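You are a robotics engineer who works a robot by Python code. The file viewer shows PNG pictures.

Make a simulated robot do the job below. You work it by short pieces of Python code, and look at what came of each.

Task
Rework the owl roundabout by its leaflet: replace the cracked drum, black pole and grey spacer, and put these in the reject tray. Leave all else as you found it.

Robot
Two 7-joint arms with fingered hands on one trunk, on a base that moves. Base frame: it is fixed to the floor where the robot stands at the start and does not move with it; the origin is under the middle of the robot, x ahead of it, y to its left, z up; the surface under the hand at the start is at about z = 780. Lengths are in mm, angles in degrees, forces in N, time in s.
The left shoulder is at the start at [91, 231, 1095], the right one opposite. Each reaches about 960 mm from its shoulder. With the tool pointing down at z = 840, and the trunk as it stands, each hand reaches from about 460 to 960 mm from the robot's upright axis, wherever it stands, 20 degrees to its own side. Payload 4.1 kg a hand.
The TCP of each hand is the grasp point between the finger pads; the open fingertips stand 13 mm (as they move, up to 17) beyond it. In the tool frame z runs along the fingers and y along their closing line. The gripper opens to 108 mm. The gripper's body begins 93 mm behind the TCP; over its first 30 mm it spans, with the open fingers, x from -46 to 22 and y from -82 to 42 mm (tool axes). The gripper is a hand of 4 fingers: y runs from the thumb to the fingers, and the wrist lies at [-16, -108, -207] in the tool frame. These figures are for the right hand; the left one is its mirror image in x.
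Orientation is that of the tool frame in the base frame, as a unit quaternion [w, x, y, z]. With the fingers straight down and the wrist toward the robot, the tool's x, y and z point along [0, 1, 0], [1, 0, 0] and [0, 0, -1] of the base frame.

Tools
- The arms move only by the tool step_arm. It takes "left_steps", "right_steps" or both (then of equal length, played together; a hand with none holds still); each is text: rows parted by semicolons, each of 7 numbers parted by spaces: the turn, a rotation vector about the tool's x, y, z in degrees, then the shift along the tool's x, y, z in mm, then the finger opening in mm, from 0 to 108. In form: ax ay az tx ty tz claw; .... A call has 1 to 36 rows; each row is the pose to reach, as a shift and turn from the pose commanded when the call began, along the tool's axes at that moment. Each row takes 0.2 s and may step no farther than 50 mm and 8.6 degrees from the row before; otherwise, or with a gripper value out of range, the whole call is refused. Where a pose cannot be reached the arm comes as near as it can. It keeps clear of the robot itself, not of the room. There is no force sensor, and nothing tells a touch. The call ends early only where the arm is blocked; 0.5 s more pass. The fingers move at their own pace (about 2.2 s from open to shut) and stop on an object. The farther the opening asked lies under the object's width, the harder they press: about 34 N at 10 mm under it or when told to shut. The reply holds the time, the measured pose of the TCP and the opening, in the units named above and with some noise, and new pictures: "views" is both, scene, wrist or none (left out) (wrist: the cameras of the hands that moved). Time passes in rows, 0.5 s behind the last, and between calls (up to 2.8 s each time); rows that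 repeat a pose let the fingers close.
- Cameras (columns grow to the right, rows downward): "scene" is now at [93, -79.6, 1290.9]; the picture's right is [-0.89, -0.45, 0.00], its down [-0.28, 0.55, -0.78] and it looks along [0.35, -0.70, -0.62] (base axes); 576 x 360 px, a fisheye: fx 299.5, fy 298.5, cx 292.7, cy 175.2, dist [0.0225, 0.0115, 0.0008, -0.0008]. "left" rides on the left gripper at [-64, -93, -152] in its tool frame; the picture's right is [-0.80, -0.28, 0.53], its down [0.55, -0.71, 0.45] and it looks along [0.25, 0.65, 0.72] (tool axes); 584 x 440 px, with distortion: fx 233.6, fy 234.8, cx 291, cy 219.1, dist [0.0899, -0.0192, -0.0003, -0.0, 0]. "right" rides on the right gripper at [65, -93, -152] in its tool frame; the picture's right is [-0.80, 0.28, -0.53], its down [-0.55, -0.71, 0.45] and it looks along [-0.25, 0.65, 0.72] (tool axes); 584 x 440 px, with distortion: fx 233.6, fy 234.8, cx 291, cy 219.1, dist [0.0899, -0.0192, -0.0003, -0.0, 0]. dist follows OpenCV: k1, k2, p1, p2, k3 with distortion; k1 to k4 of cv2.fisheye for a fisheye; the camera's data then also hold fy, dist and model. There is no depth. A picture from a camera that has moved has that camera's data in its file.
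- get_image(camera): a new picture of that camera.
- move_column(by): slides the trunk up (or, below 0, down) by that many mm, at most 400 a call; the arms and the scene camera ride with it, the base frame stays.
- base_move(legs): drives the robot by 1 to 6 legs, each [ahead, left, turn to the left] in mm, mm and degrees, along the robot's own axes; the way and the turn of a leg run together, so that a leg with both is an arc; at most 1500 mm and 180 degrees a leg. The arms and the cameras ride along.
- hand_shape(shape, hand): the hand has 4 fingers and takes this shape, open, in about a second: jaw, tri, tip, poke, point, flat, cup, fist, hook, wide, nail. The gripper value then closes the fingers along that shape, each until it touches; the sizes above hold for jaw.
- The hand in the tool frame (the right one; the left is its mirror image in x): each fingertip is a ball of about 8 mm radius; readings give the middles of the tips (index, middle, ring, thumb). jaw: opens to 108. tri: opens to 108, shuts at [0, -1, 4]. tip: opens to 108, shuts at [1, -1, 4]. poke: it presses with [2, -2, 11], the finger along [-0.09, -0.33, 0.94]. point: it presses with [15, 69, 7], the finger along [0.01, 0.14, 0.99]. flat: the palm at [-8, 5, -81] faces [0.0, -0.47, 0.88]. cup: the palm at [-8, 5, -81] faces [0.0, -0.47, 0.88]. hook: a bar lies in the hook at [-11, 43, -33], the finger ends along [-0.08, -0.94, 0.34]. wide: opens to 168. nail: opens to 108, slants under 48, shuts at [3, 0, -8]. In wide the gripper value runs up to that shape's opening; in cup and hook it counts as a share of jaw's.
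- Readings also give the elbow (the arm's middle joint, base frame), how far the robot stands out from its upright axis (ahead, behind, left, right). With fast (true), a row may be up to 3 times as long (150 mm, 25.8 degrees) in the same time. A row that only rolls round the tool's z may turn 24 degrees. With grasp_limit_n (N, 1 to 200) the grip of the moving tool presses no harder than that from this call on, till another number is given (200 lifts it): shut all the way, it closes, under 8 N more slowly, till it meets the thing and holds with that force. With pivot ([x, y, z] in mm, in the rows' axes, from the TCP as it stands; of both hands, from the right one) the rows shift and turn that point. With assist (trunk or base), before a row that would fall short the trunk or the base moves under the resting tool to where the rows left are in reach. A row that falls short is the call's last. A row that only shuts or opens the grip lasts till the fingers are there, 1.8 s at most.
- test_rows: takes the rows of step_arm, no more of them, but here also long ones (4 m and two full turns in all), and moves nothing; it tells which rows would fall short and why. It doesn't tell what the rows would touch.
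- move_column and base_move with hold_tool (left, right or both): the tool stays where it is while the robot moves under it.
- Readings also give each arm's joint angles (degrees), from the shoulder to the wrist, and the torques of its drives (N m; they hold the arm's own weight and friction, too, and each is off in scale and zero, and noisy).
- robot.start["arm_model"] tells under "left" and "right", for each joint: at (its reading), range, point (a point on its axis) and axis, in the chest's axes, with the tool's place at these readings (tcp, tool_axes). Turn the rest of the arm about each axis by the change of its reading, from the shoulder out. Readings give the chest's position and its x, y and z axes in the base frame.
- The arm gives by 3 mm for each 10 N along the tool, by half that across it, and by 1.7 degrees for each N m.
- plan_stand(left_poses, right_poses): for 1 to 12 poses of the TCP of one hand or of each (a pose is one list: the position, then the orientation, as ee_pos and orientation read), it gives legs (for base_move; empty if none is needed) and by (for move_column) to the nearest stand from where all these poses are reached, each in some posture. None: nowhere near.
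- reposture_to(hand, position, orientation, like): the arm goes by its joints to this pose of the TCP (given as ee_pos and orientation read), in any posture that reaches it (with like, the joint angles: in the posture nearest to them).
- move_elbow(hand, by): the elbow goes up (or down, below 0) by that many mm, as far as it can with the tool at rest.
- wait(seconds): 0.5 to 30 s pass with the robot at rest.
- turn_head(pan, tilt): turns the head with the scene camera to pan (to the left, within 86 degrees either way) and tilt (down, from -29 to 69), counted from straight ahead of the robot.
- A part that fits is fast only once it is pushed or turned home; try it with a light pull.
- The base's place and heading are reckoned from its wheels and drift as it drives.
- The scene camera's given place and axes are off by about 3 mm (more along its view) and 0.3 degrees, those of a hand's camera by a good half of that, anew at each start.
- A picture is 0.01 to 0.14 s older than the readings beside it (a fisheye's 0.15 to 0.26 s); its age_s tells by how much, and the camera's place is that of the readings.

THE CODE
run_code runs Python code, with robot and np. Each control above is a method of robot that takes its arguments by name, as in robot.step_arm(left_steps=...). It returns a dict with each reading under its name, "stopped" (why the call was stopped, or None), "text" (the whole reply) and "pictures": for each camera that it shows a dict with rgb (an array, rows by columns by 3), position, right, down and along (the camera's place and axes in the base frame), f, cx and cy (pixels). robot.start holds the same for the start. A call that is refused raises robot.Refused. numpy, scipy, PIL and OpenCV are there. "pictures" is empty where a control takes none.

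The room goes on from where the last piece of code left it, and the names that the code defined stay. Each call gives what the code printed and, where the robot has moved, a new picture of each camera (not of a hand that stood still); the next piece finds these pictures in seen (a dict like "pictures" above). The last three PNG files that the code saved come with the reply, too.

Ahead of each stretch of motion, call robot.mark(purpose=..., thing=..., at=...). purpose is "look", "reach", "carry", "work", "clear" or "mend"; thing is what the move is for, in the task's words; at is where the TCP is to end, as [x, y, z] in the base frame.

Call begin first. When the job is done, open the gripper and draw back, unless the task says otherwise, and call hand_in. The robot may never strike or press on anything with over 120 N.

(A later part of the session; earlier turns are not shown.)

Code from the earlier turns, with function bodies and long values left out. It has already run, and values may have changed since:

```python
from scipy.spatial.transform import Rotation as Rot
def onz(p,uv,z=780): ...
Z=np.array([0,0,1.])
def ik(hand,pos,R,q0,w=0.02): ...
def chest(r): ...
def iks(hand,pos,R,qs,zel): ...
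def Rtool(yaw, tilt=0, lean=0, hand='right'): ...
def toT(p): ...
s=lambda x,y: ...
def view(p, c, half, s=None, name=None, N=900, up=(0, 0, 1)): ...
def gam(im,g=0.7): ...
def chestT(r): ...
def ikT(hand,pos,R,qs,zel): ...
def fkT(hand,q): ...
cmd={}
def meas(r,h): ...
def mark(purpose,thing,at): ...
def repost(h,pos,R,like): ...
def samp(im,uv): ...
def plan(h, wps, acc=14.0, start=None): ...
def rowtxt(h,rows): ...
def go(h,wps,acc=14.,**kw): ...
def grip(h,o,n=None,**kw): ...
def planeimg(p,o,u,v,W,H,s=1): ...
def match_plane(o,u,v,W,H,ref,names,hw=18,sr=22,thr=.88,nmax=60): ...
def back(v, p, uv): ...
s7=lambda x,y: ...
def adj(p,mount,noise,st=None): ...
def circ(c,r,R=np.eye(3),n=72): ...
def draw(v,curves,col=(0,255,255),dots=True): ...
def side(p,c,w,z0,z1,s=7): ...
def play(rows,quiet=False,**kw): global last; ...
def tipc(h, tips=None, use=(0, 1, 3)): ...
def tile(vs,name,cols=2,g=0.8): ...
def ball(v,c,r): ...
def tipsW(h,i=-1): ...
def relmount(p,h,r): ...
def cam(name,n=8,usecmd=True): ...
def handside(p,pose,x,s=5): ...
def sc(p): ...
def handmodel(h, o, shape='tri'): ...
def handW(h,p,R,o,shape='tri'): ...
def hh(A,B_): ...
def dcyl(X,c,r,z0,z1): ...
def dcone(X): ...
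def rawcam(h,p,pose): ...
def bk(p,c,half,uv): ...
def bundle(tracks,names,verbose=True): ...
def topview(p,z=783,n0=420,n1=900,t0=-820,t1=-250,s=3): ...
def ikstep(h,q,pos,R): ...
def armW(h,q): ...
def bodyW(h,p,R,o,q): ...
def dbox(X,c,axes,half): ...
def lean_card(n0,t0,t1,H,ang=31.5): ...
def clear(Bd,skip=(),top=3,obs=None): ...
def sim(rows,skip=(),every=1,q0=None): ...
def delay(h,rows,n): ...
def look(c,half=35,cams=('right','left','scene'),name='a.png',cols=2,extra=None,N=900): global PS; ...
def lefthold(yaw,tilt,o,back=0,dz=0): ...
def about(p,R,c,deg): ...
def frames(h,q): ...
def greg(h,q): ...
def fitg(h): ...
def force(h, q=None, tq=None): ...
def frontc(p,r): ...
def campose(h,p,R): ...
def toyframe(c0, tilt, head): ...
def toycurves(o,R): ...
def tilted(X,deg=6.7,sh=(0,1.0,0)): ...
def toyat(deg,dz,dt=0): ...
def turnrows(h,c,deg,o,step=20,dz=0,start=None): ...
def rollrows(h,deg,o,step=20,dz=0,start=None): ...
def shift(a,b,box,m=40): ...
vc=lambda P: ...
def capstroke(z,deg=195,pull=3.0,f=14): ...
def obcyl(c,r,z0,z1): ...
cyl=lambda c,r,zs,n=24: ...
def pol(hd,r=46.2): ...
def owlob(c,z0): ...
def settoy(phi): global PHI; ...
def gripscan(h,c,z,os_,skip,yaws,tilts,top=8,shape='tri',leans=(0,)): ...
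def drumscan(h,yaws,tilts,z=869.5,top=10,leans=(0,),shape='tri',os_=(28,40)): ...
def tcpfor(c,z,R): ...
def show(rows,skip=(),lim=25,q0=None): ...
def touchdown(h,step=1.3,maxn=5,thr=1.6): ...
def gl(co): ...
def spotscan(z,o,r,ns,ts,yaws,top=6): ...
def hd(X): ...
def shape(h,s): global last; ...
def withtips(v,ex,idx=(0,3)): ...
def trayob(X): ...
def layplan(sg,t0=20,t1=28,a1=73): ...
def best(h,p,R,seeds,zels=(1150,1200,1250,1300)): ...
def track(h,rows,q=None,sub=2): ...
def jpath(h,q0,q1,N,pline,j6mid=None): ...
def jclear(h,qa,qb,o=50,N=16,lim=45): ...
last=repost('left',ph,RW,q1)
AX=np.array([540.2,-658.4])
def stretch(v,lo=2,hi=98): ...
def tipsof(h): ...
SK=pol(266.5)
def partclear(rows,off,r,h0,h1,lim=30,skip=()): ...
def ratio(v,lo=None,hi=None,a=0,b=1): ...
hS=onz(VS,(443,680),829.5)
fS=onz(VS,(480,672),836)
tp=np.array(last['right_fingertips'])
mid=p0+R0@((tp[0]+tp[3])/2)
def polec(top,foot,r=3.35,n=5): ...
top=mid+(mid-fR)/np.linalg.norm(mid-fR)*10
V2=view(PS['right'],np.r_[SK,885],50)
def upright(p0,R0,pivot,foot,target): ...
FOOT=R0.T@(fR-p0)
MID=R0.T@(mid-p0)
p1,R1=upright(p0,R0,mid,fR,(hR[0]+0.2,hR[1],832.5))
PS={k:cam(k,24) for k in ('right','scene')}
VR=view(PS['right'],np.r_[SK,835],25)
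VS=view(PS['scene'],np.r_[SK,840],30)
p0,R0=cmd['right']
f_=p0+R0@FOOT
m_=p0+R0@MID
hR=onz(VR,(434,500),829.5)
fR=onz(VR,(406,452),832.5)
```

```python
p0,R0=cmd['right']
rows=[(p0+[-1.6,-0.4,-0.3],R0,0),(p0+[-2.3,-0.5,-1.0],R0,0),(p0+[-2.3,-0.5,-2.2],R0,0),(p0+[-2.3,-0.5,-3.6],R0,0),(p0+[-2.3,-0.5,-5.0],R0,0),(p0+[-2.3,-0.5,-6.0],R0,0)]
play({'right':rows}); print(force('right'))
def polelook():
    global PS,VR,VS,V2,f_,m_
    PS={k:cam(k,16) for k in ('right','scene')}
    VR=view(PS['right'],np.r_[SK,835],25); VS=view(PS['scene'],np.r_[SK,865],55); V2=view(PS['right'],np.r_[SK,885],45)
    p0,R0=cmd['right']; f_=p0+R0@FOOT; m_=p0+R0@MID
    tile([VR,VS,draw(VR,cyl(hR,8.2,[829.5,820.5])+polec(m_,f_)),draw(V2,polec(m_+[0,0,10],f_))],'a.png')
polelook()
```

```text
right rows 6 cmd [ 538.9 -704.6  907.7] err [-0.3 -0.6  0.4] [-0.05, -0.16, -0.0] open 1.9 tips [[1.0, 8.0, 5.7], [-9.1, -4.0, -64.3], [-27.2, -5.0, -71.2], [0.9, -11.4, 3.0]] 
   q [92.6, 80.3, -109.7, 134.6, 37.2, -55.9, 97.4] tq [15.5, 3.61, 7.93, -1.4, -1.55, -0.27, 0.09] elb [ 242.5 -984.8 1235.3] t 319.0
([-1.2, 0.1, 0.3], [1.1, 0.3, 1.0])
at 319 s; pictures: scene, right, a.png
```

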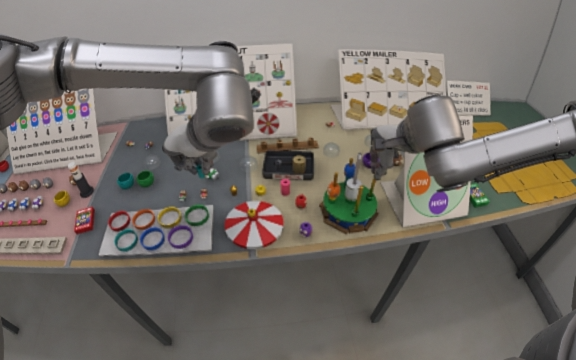

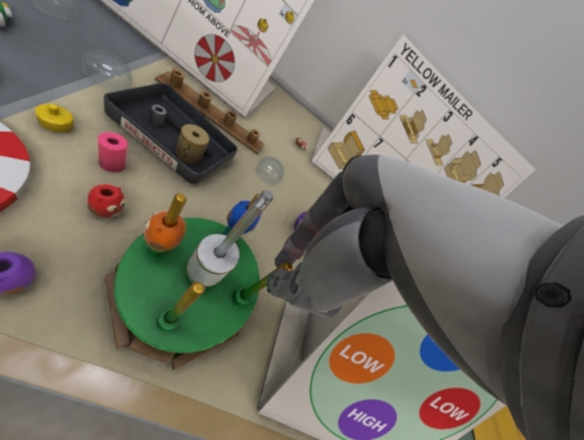

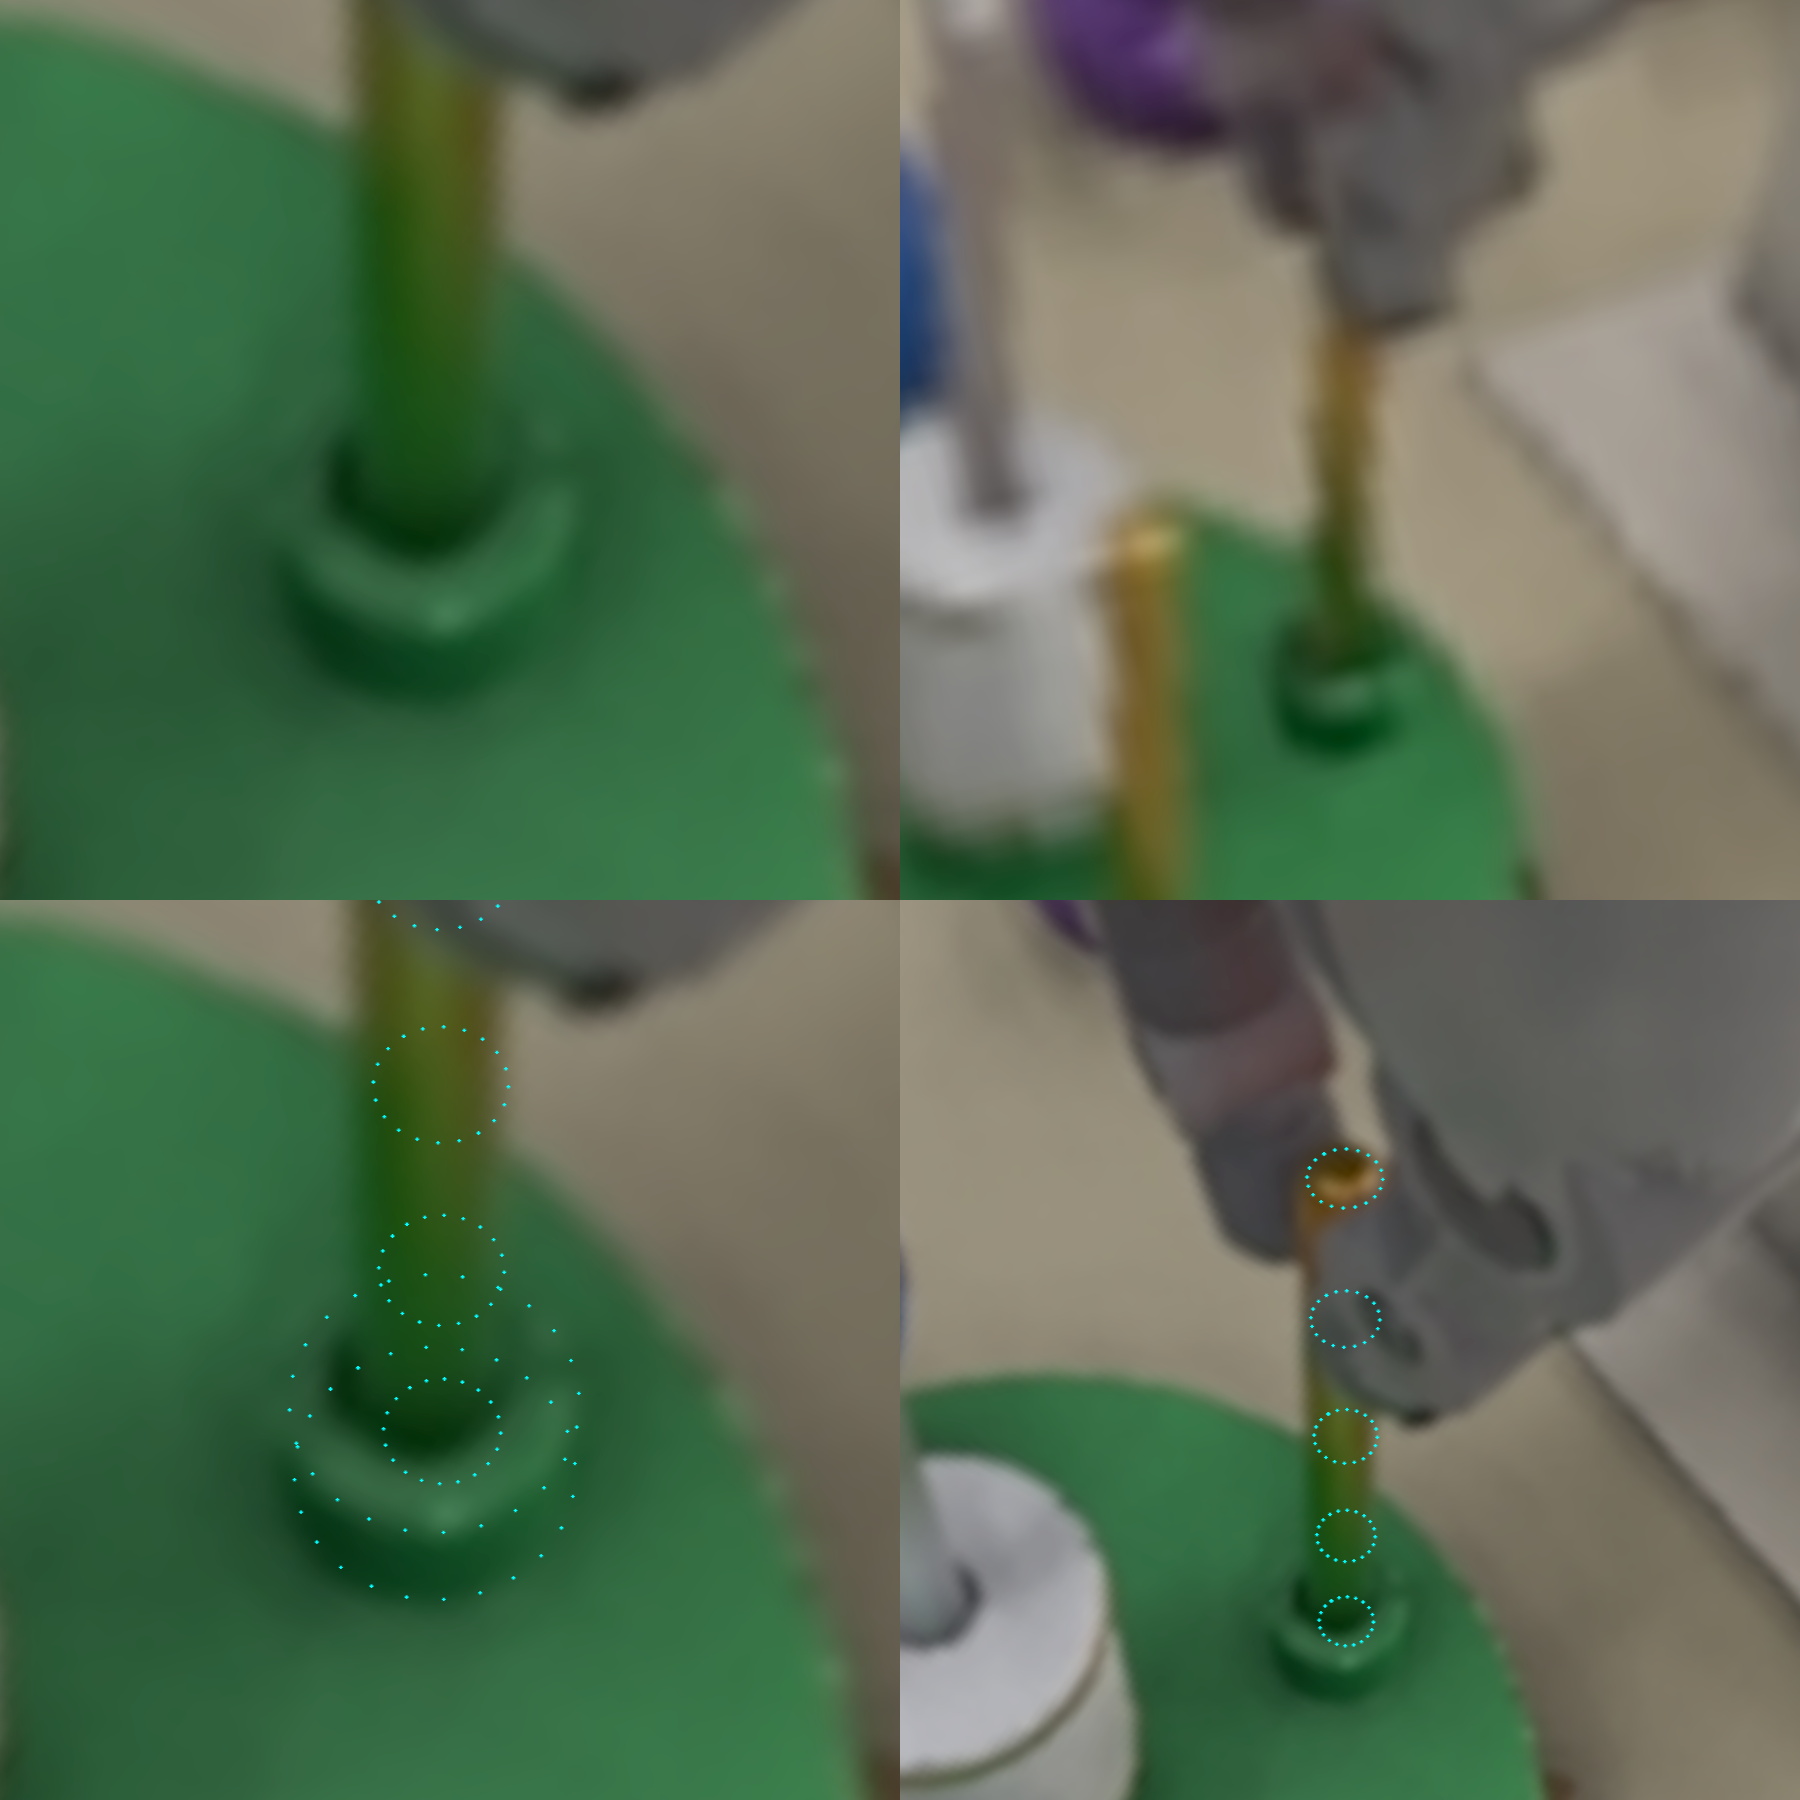

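```python
p0,R0=cmd['right']
mark('work','press the gold pole home',p0-[0,0,8])
rows=[(p0+[0.2,0.3,-1.2],R0,0),(p0+[0.3,0.5,-2.8],R0,0),(p0+[0.3,0.5,-4.4],R0,0),(p0+[0.3,0.5,-5.8],R0,0),(p0+[0.3,0.5,-6.5],R0,0)]
play({'right':rows}); print(force('right'))
polelook()
```

```text
right rows 5 cmd [ 539.2 -704.1  901.2] err [-0.5 -0.2 -0.6] [-0.05, -0.16, -0.0] open 2.0 tips [[1.0, 8.0, 5.7], [-9.1, -4.0, -64.3], [-27.2, -5.0, -71.2], [0.9, -11.4, 3.0]] 
   q [91.7, 79.8, -109.7, 134.3, 36.2, -55.8, 97.9] tq [14.81, 4.31, 7.55, -1.3, -1.22, -0.16, 0.03] elb [ 243.  -986.5 1231.2] t 320.5
([-0.2, 0.1, 1.6], [1.1, 0.3, 1.0])
at 320 s; pictures: scene, right, a.png
```

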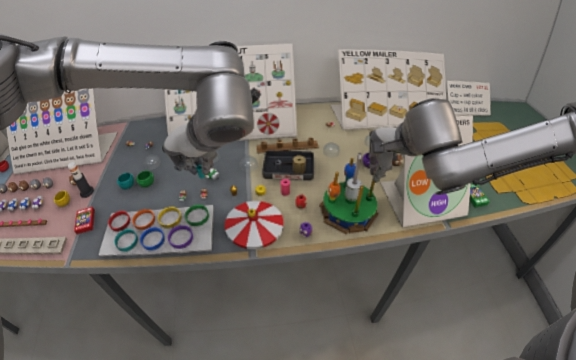

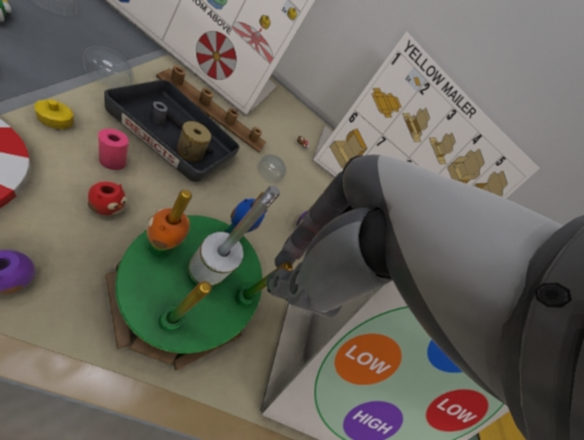

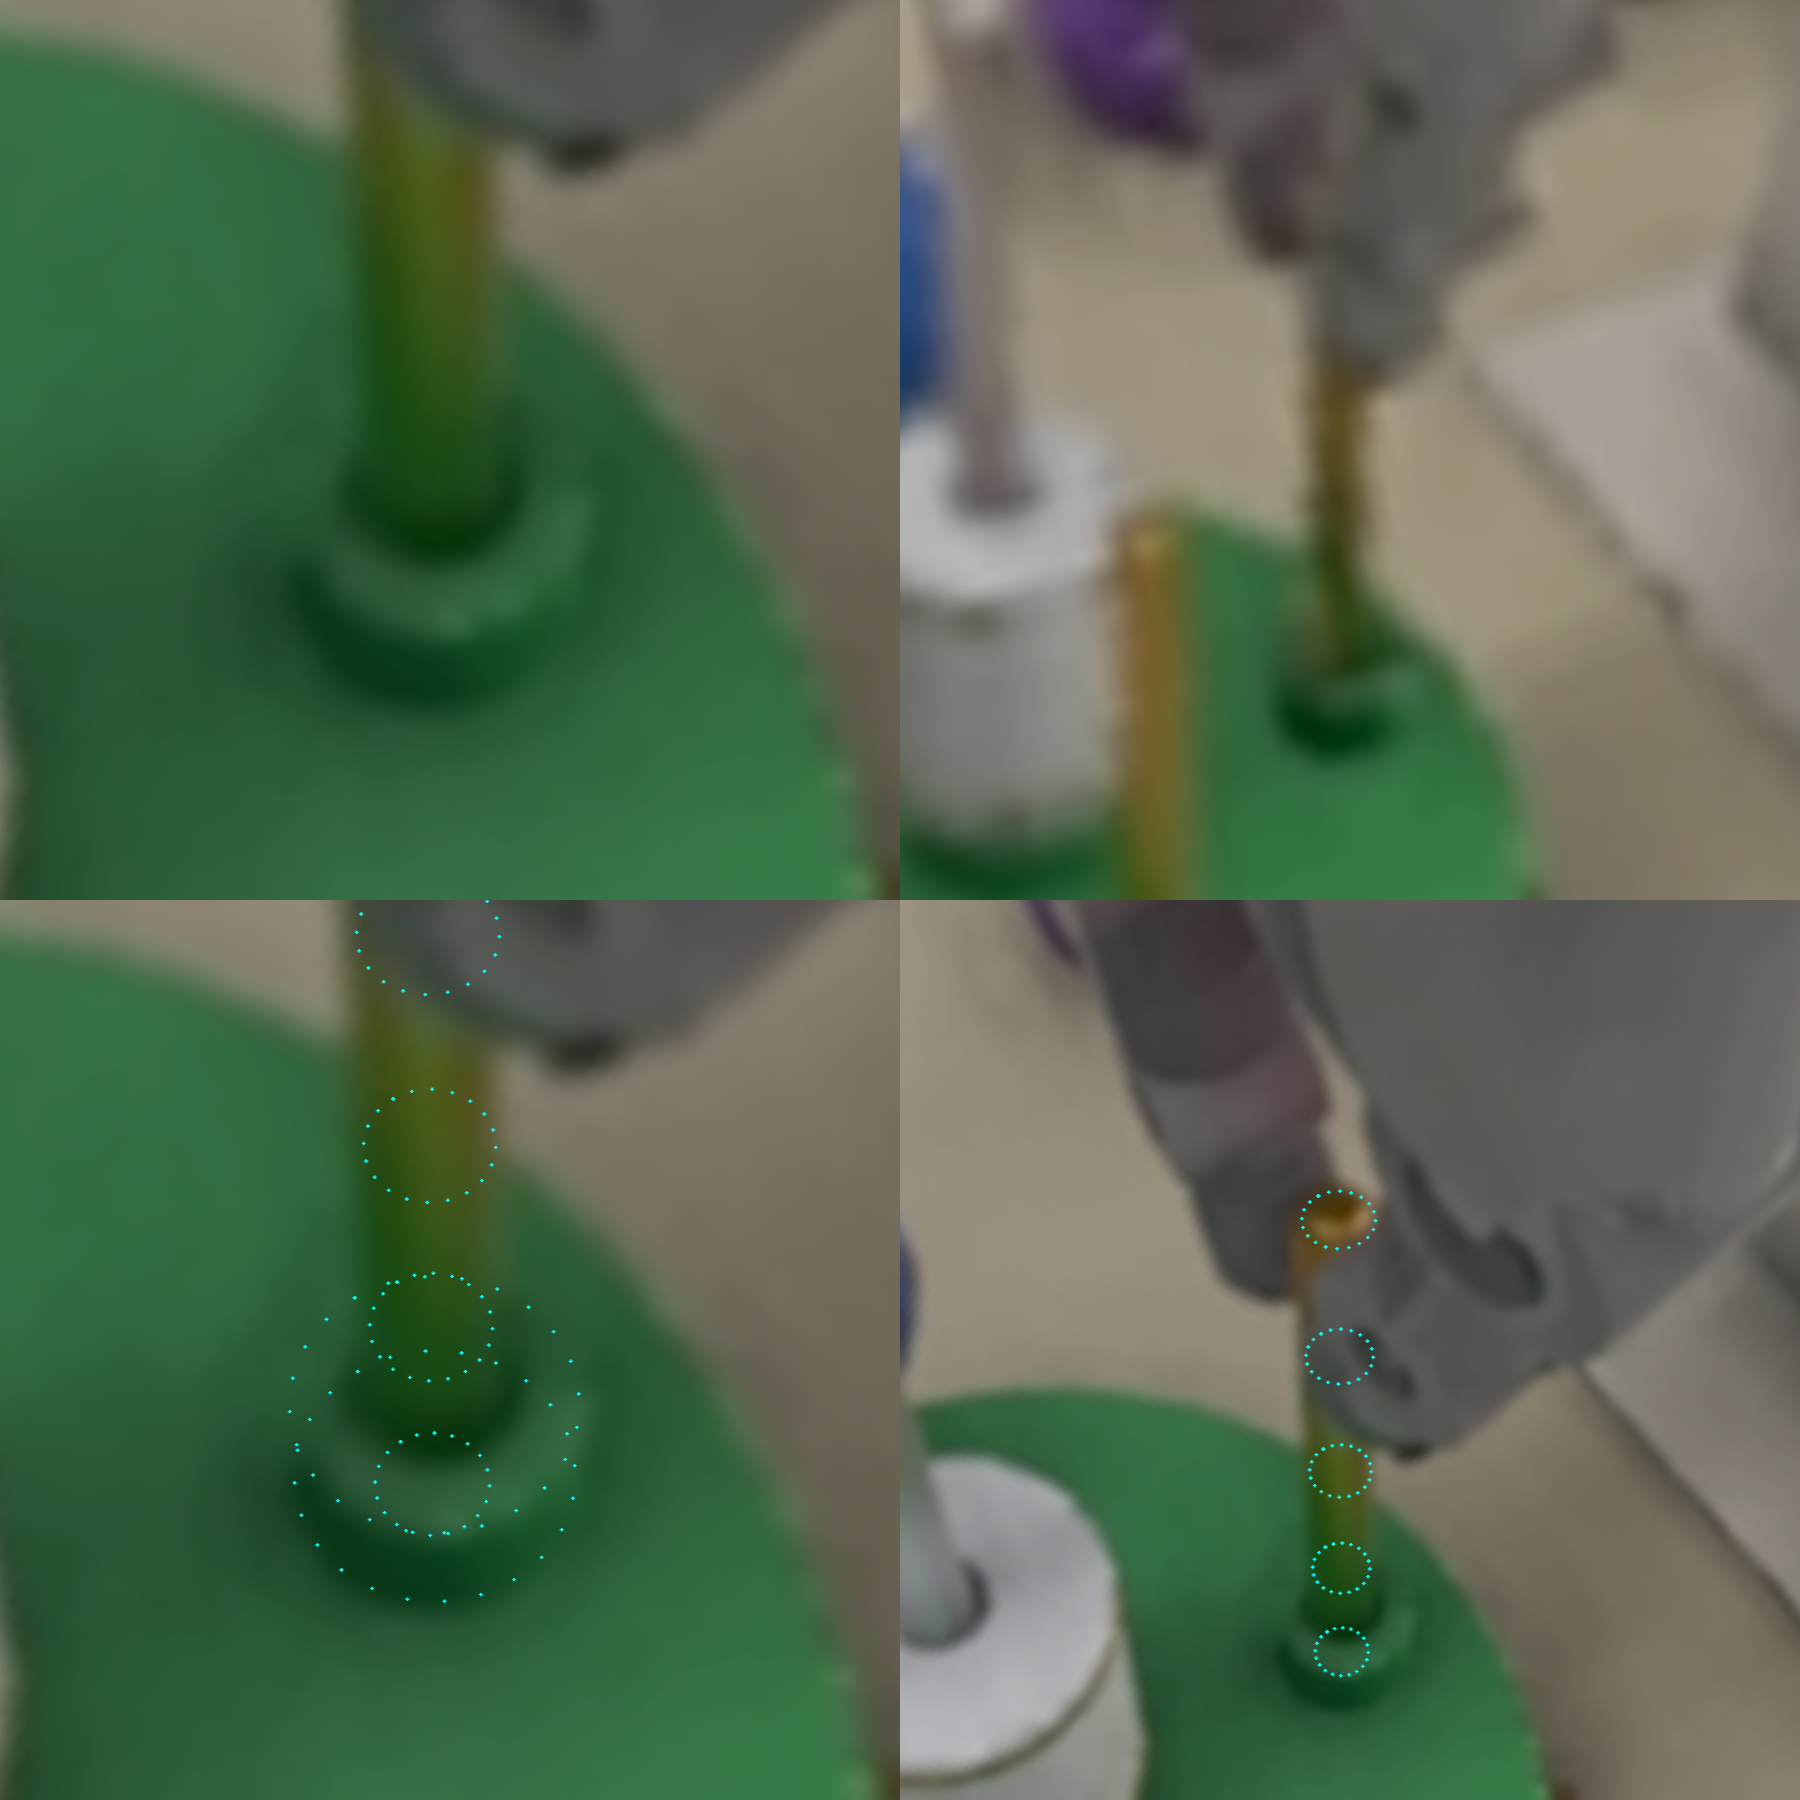

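```python
p0,R0=cmd['right']
play({'right':[(p0+[0,0,-1.2],R0,0),(p0+[0,0,-2.4],R0,0),(p0+[0,0,-3.0],R0,0)]}); print(force('right'))
polelook()
```

```text
right rows 3 cmd [ 539.2 -704.1  898.2] err [0.7 0.  2.3] [-0.05, -0.16, -0.0] open 2.7 tips [[1.0, 8.0, 5.7], [-9.1, -4.0, -64.3], [-27.2, -5.0, -71.2], [1.0, -11.3, 2.9]] 
   q [91.4, 79.8, -109.6, 134.1, 35.8, -55.7, 98.0] tq [13.51, 3.37, 6.75, -1.14, -0.98, -0.14, 0.02] elb [ 245.2 -985.7 1228.7] t 321.6
([-1.0, -0.2, 4.4], [1.1, 0.3, 1.0])
at 322 s; pictures: scene, a.png
```

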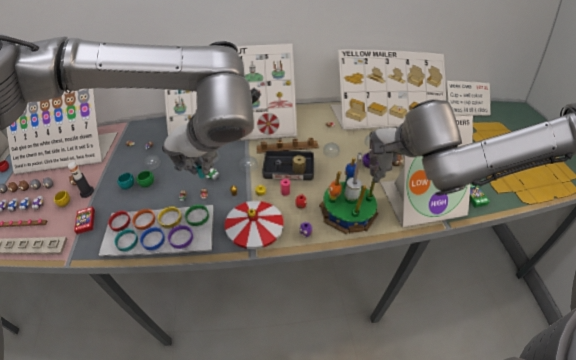

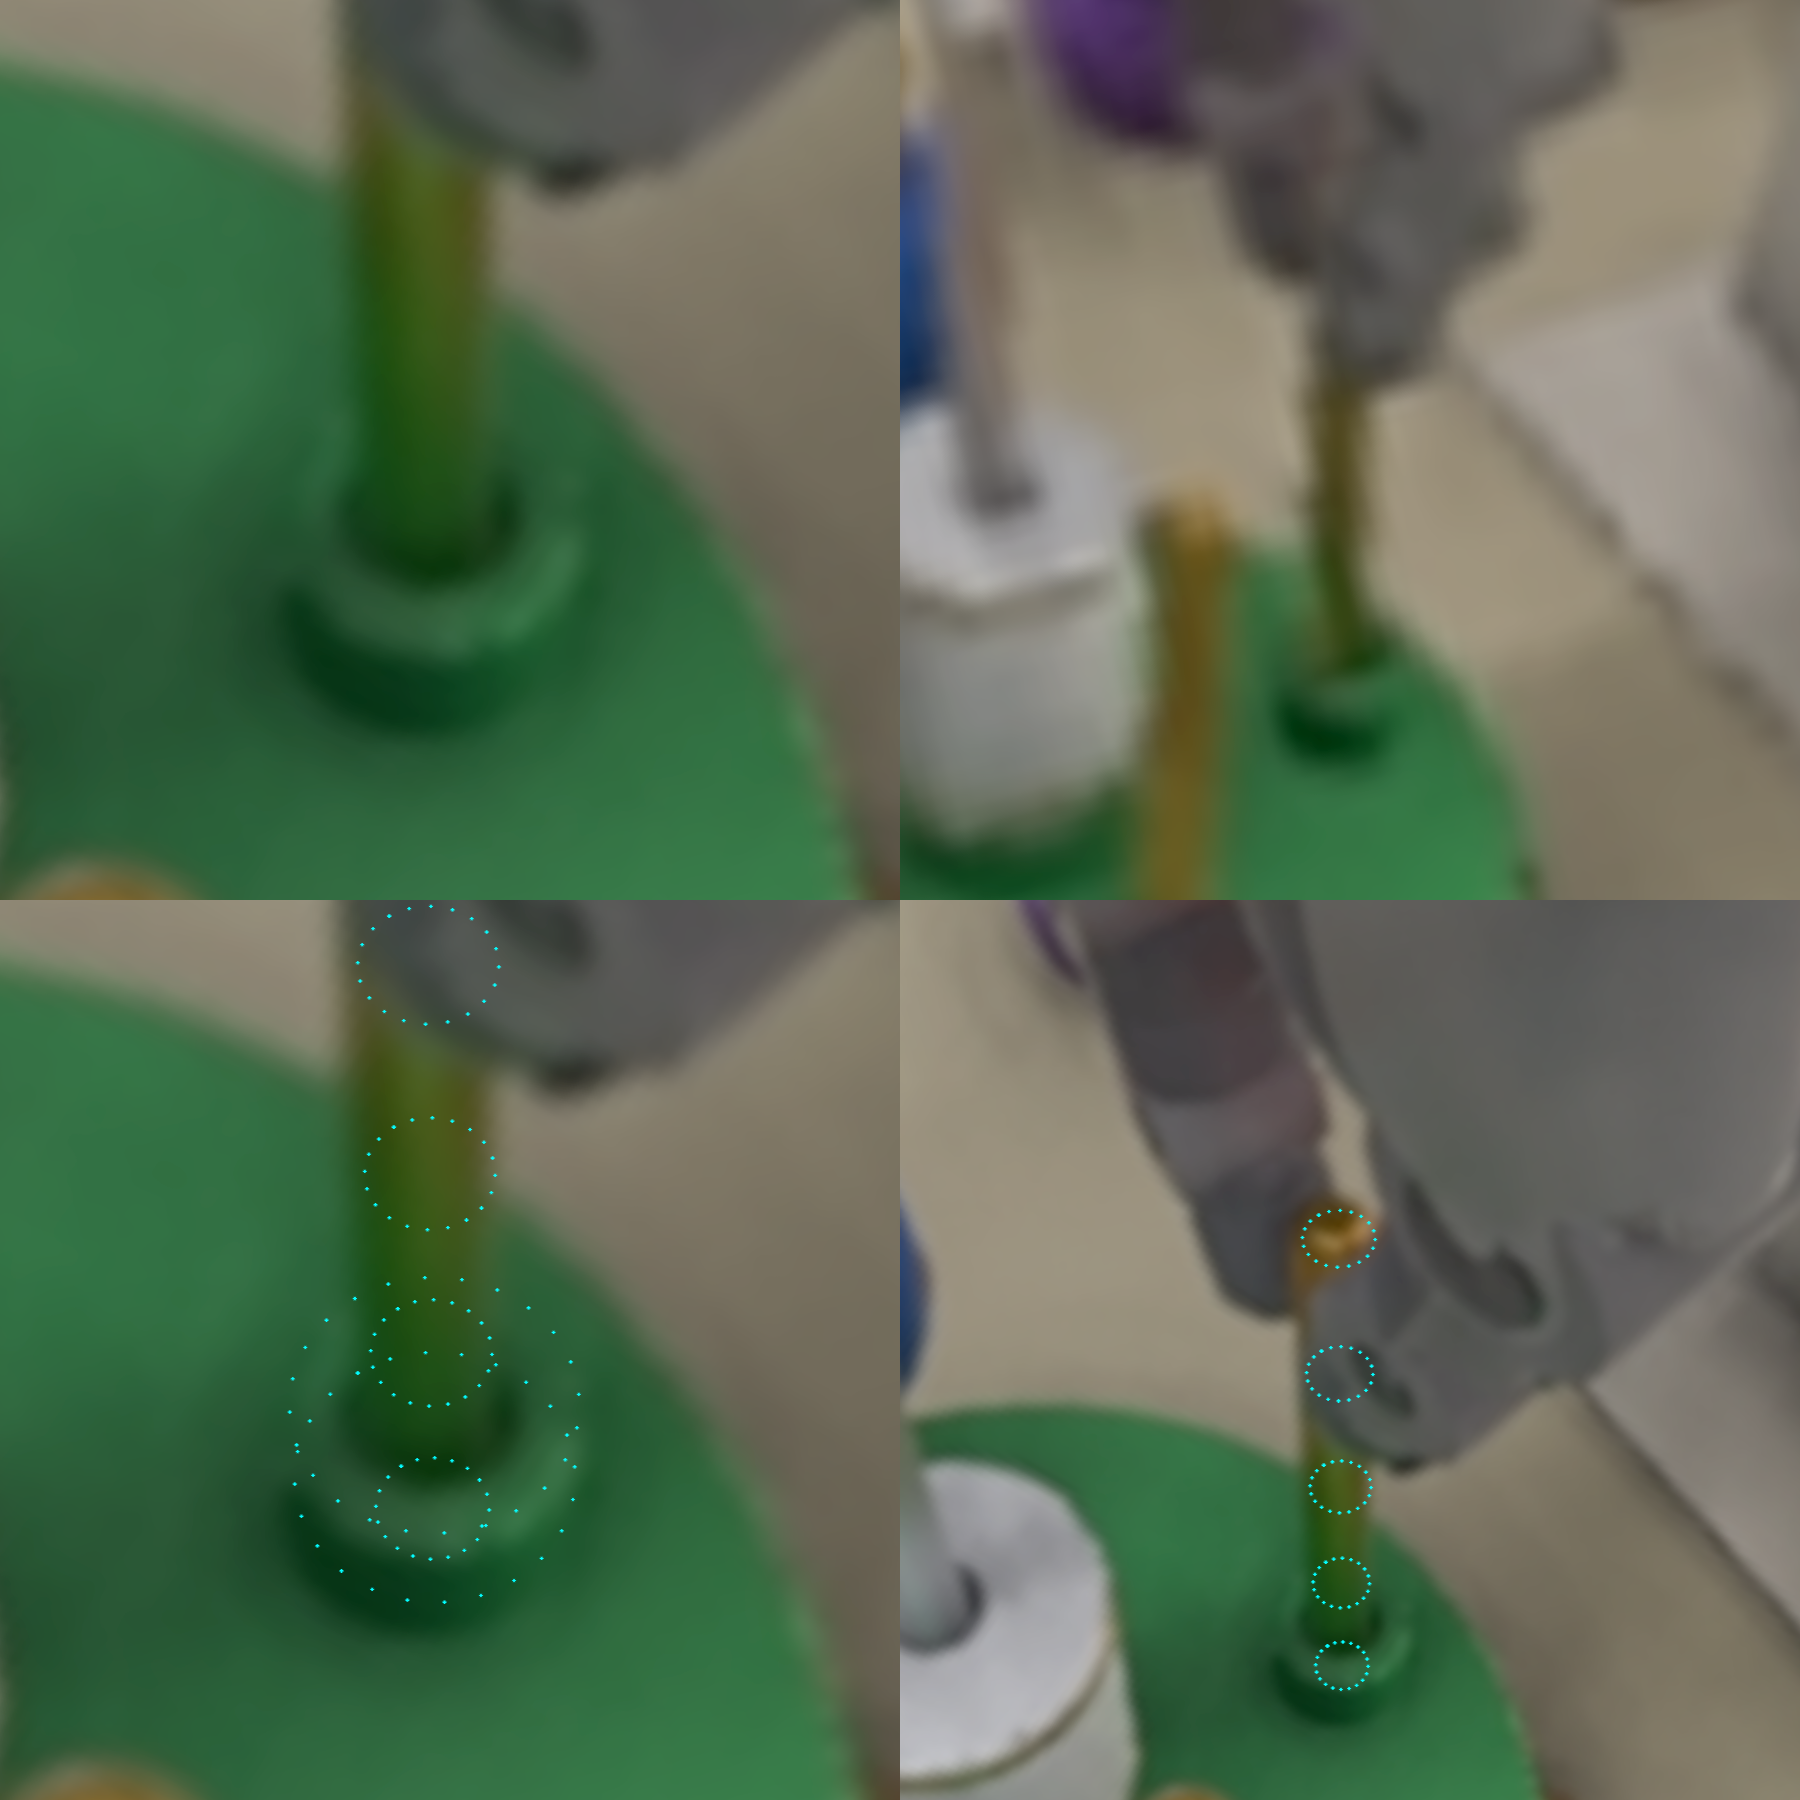

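```python
def toycurves(phi=None,poles=('red','blue','orange','purple')):
    phi=PHI if phi is None else phi
    cs=[circ((AX[0],AX[1],820.5),66,n=60)]+cyl(AX,4,[875,961],10)+cyl(AX,17,[835,875],24)
    for k,a in (('red',0),('blue',90),('orange',180),('purple',270)):
        if k in poles: cs+=cyl(pol(phi+a),3.35,[908],12)+cyl(pol(phi+a),8,[829.5],16)
    return cs
vs=[view(PS['right'],np.r_[AX,880],90),view(PS['scene'],np.r_[AX,870],100)]
tile(vs+[draw(v,toycurves()) for v in vs],'a.png')
```

```text
at 322 s; pictures: a.png
```

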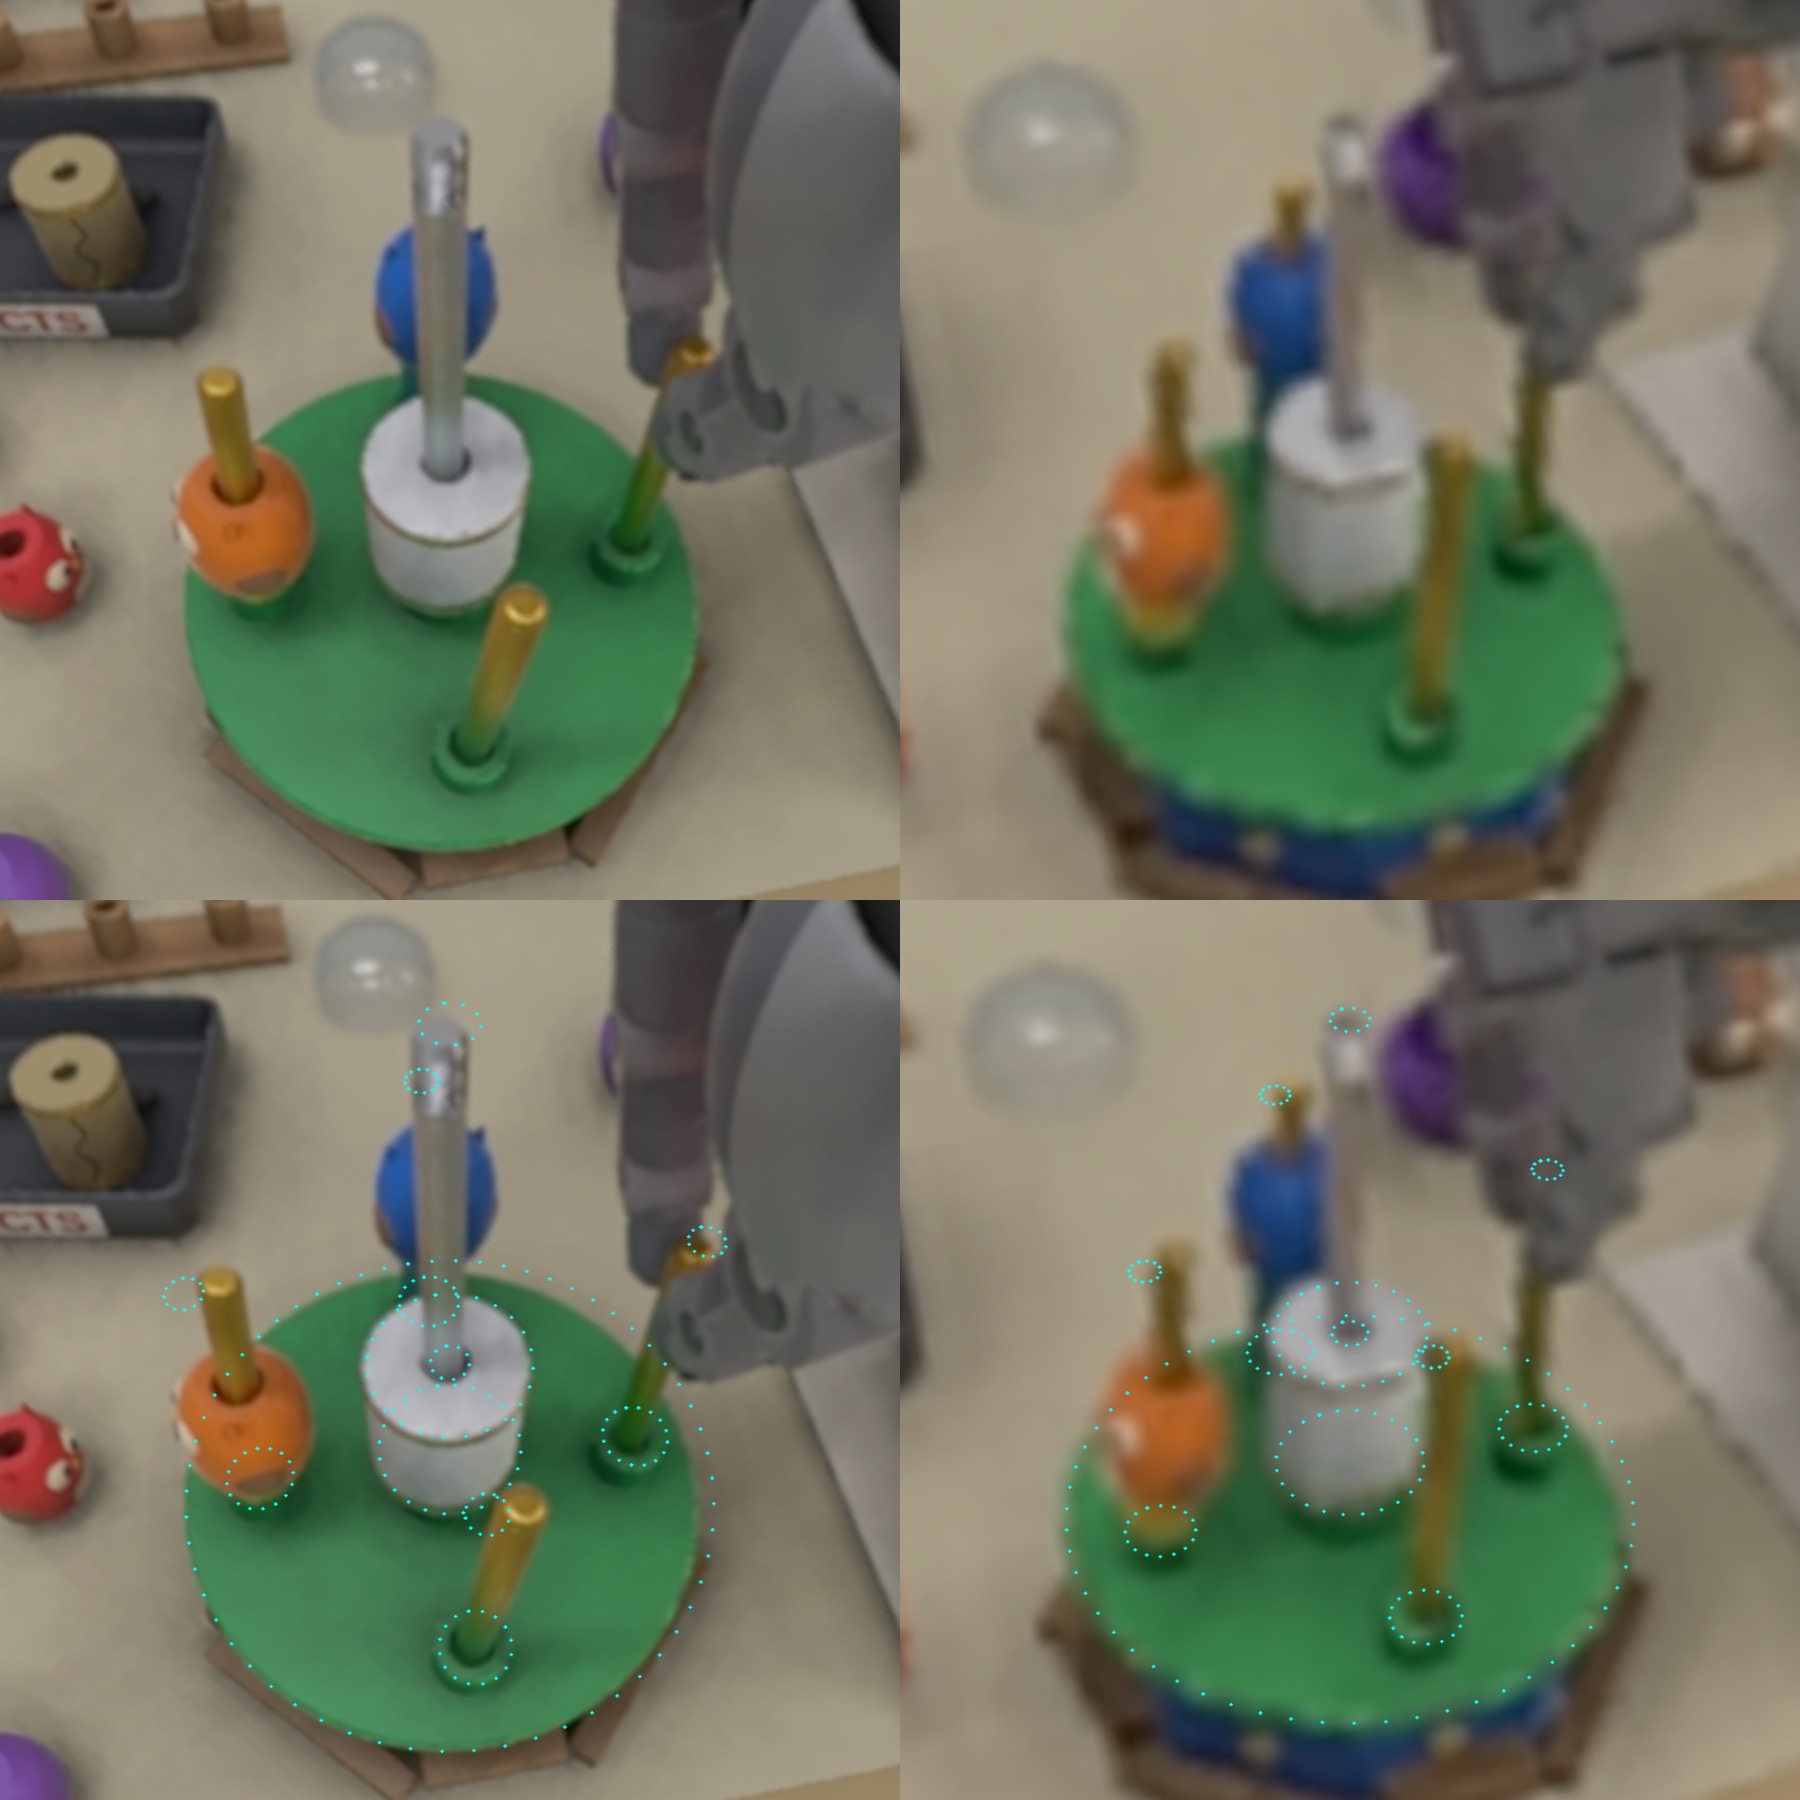

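```python
p0,R0=cmd['right']; PB={k:v for k,v in PS.items()}
play({'right':[(p0+[0,-1.5,-0.5],R0,0),(p0+[0,-3,-1.2],R0,0),(p0+[0,-3.6,-2.2],R0,0)]}); print(force('right'))
PS={k:cam(k,16) for k in ('right','scene')}
vs=[view(PS['right'],np.r_[AX,880],90),view(PS['scene'],np.r_[AX,870],100)]
pp,RR=cmd['right']
tile([draw(v,toycurves()) for v in vs]+[view(PS['right'],np.r_[SK,835],25),draw(view(PS['right'],np.r_[SK,885],45),polec(pp+RR@MID+[0,0,10],pp+RR@FOOT))],'a.png')
```

```text
right rows 3 cmd [ 539.2 -707.7  896. ] err [ 1.2 -0.6  2.3] [0.03, -0.24, -0.0] open 4.2 tips [[1.0, 8.0, 5.7], [-9.1, -4.0, -64.3], [-27.2, -5.0, -71.2], [1.2, -10.9, 1.9]] 
   q [91.0, 80.2, -109.7, 133.9, 35.5, -55.2, 97.7] tq [12.8, 2.65, 6.01, -0.71, -0.69, -0.08, 0.0] elb [ 243.3 -986.  1230.1] t 322.7
([-0.5, -0.5, 6.0], [1.1, 0.3, 1.0])
at 323 s; pictures: scene, right, a.png
```

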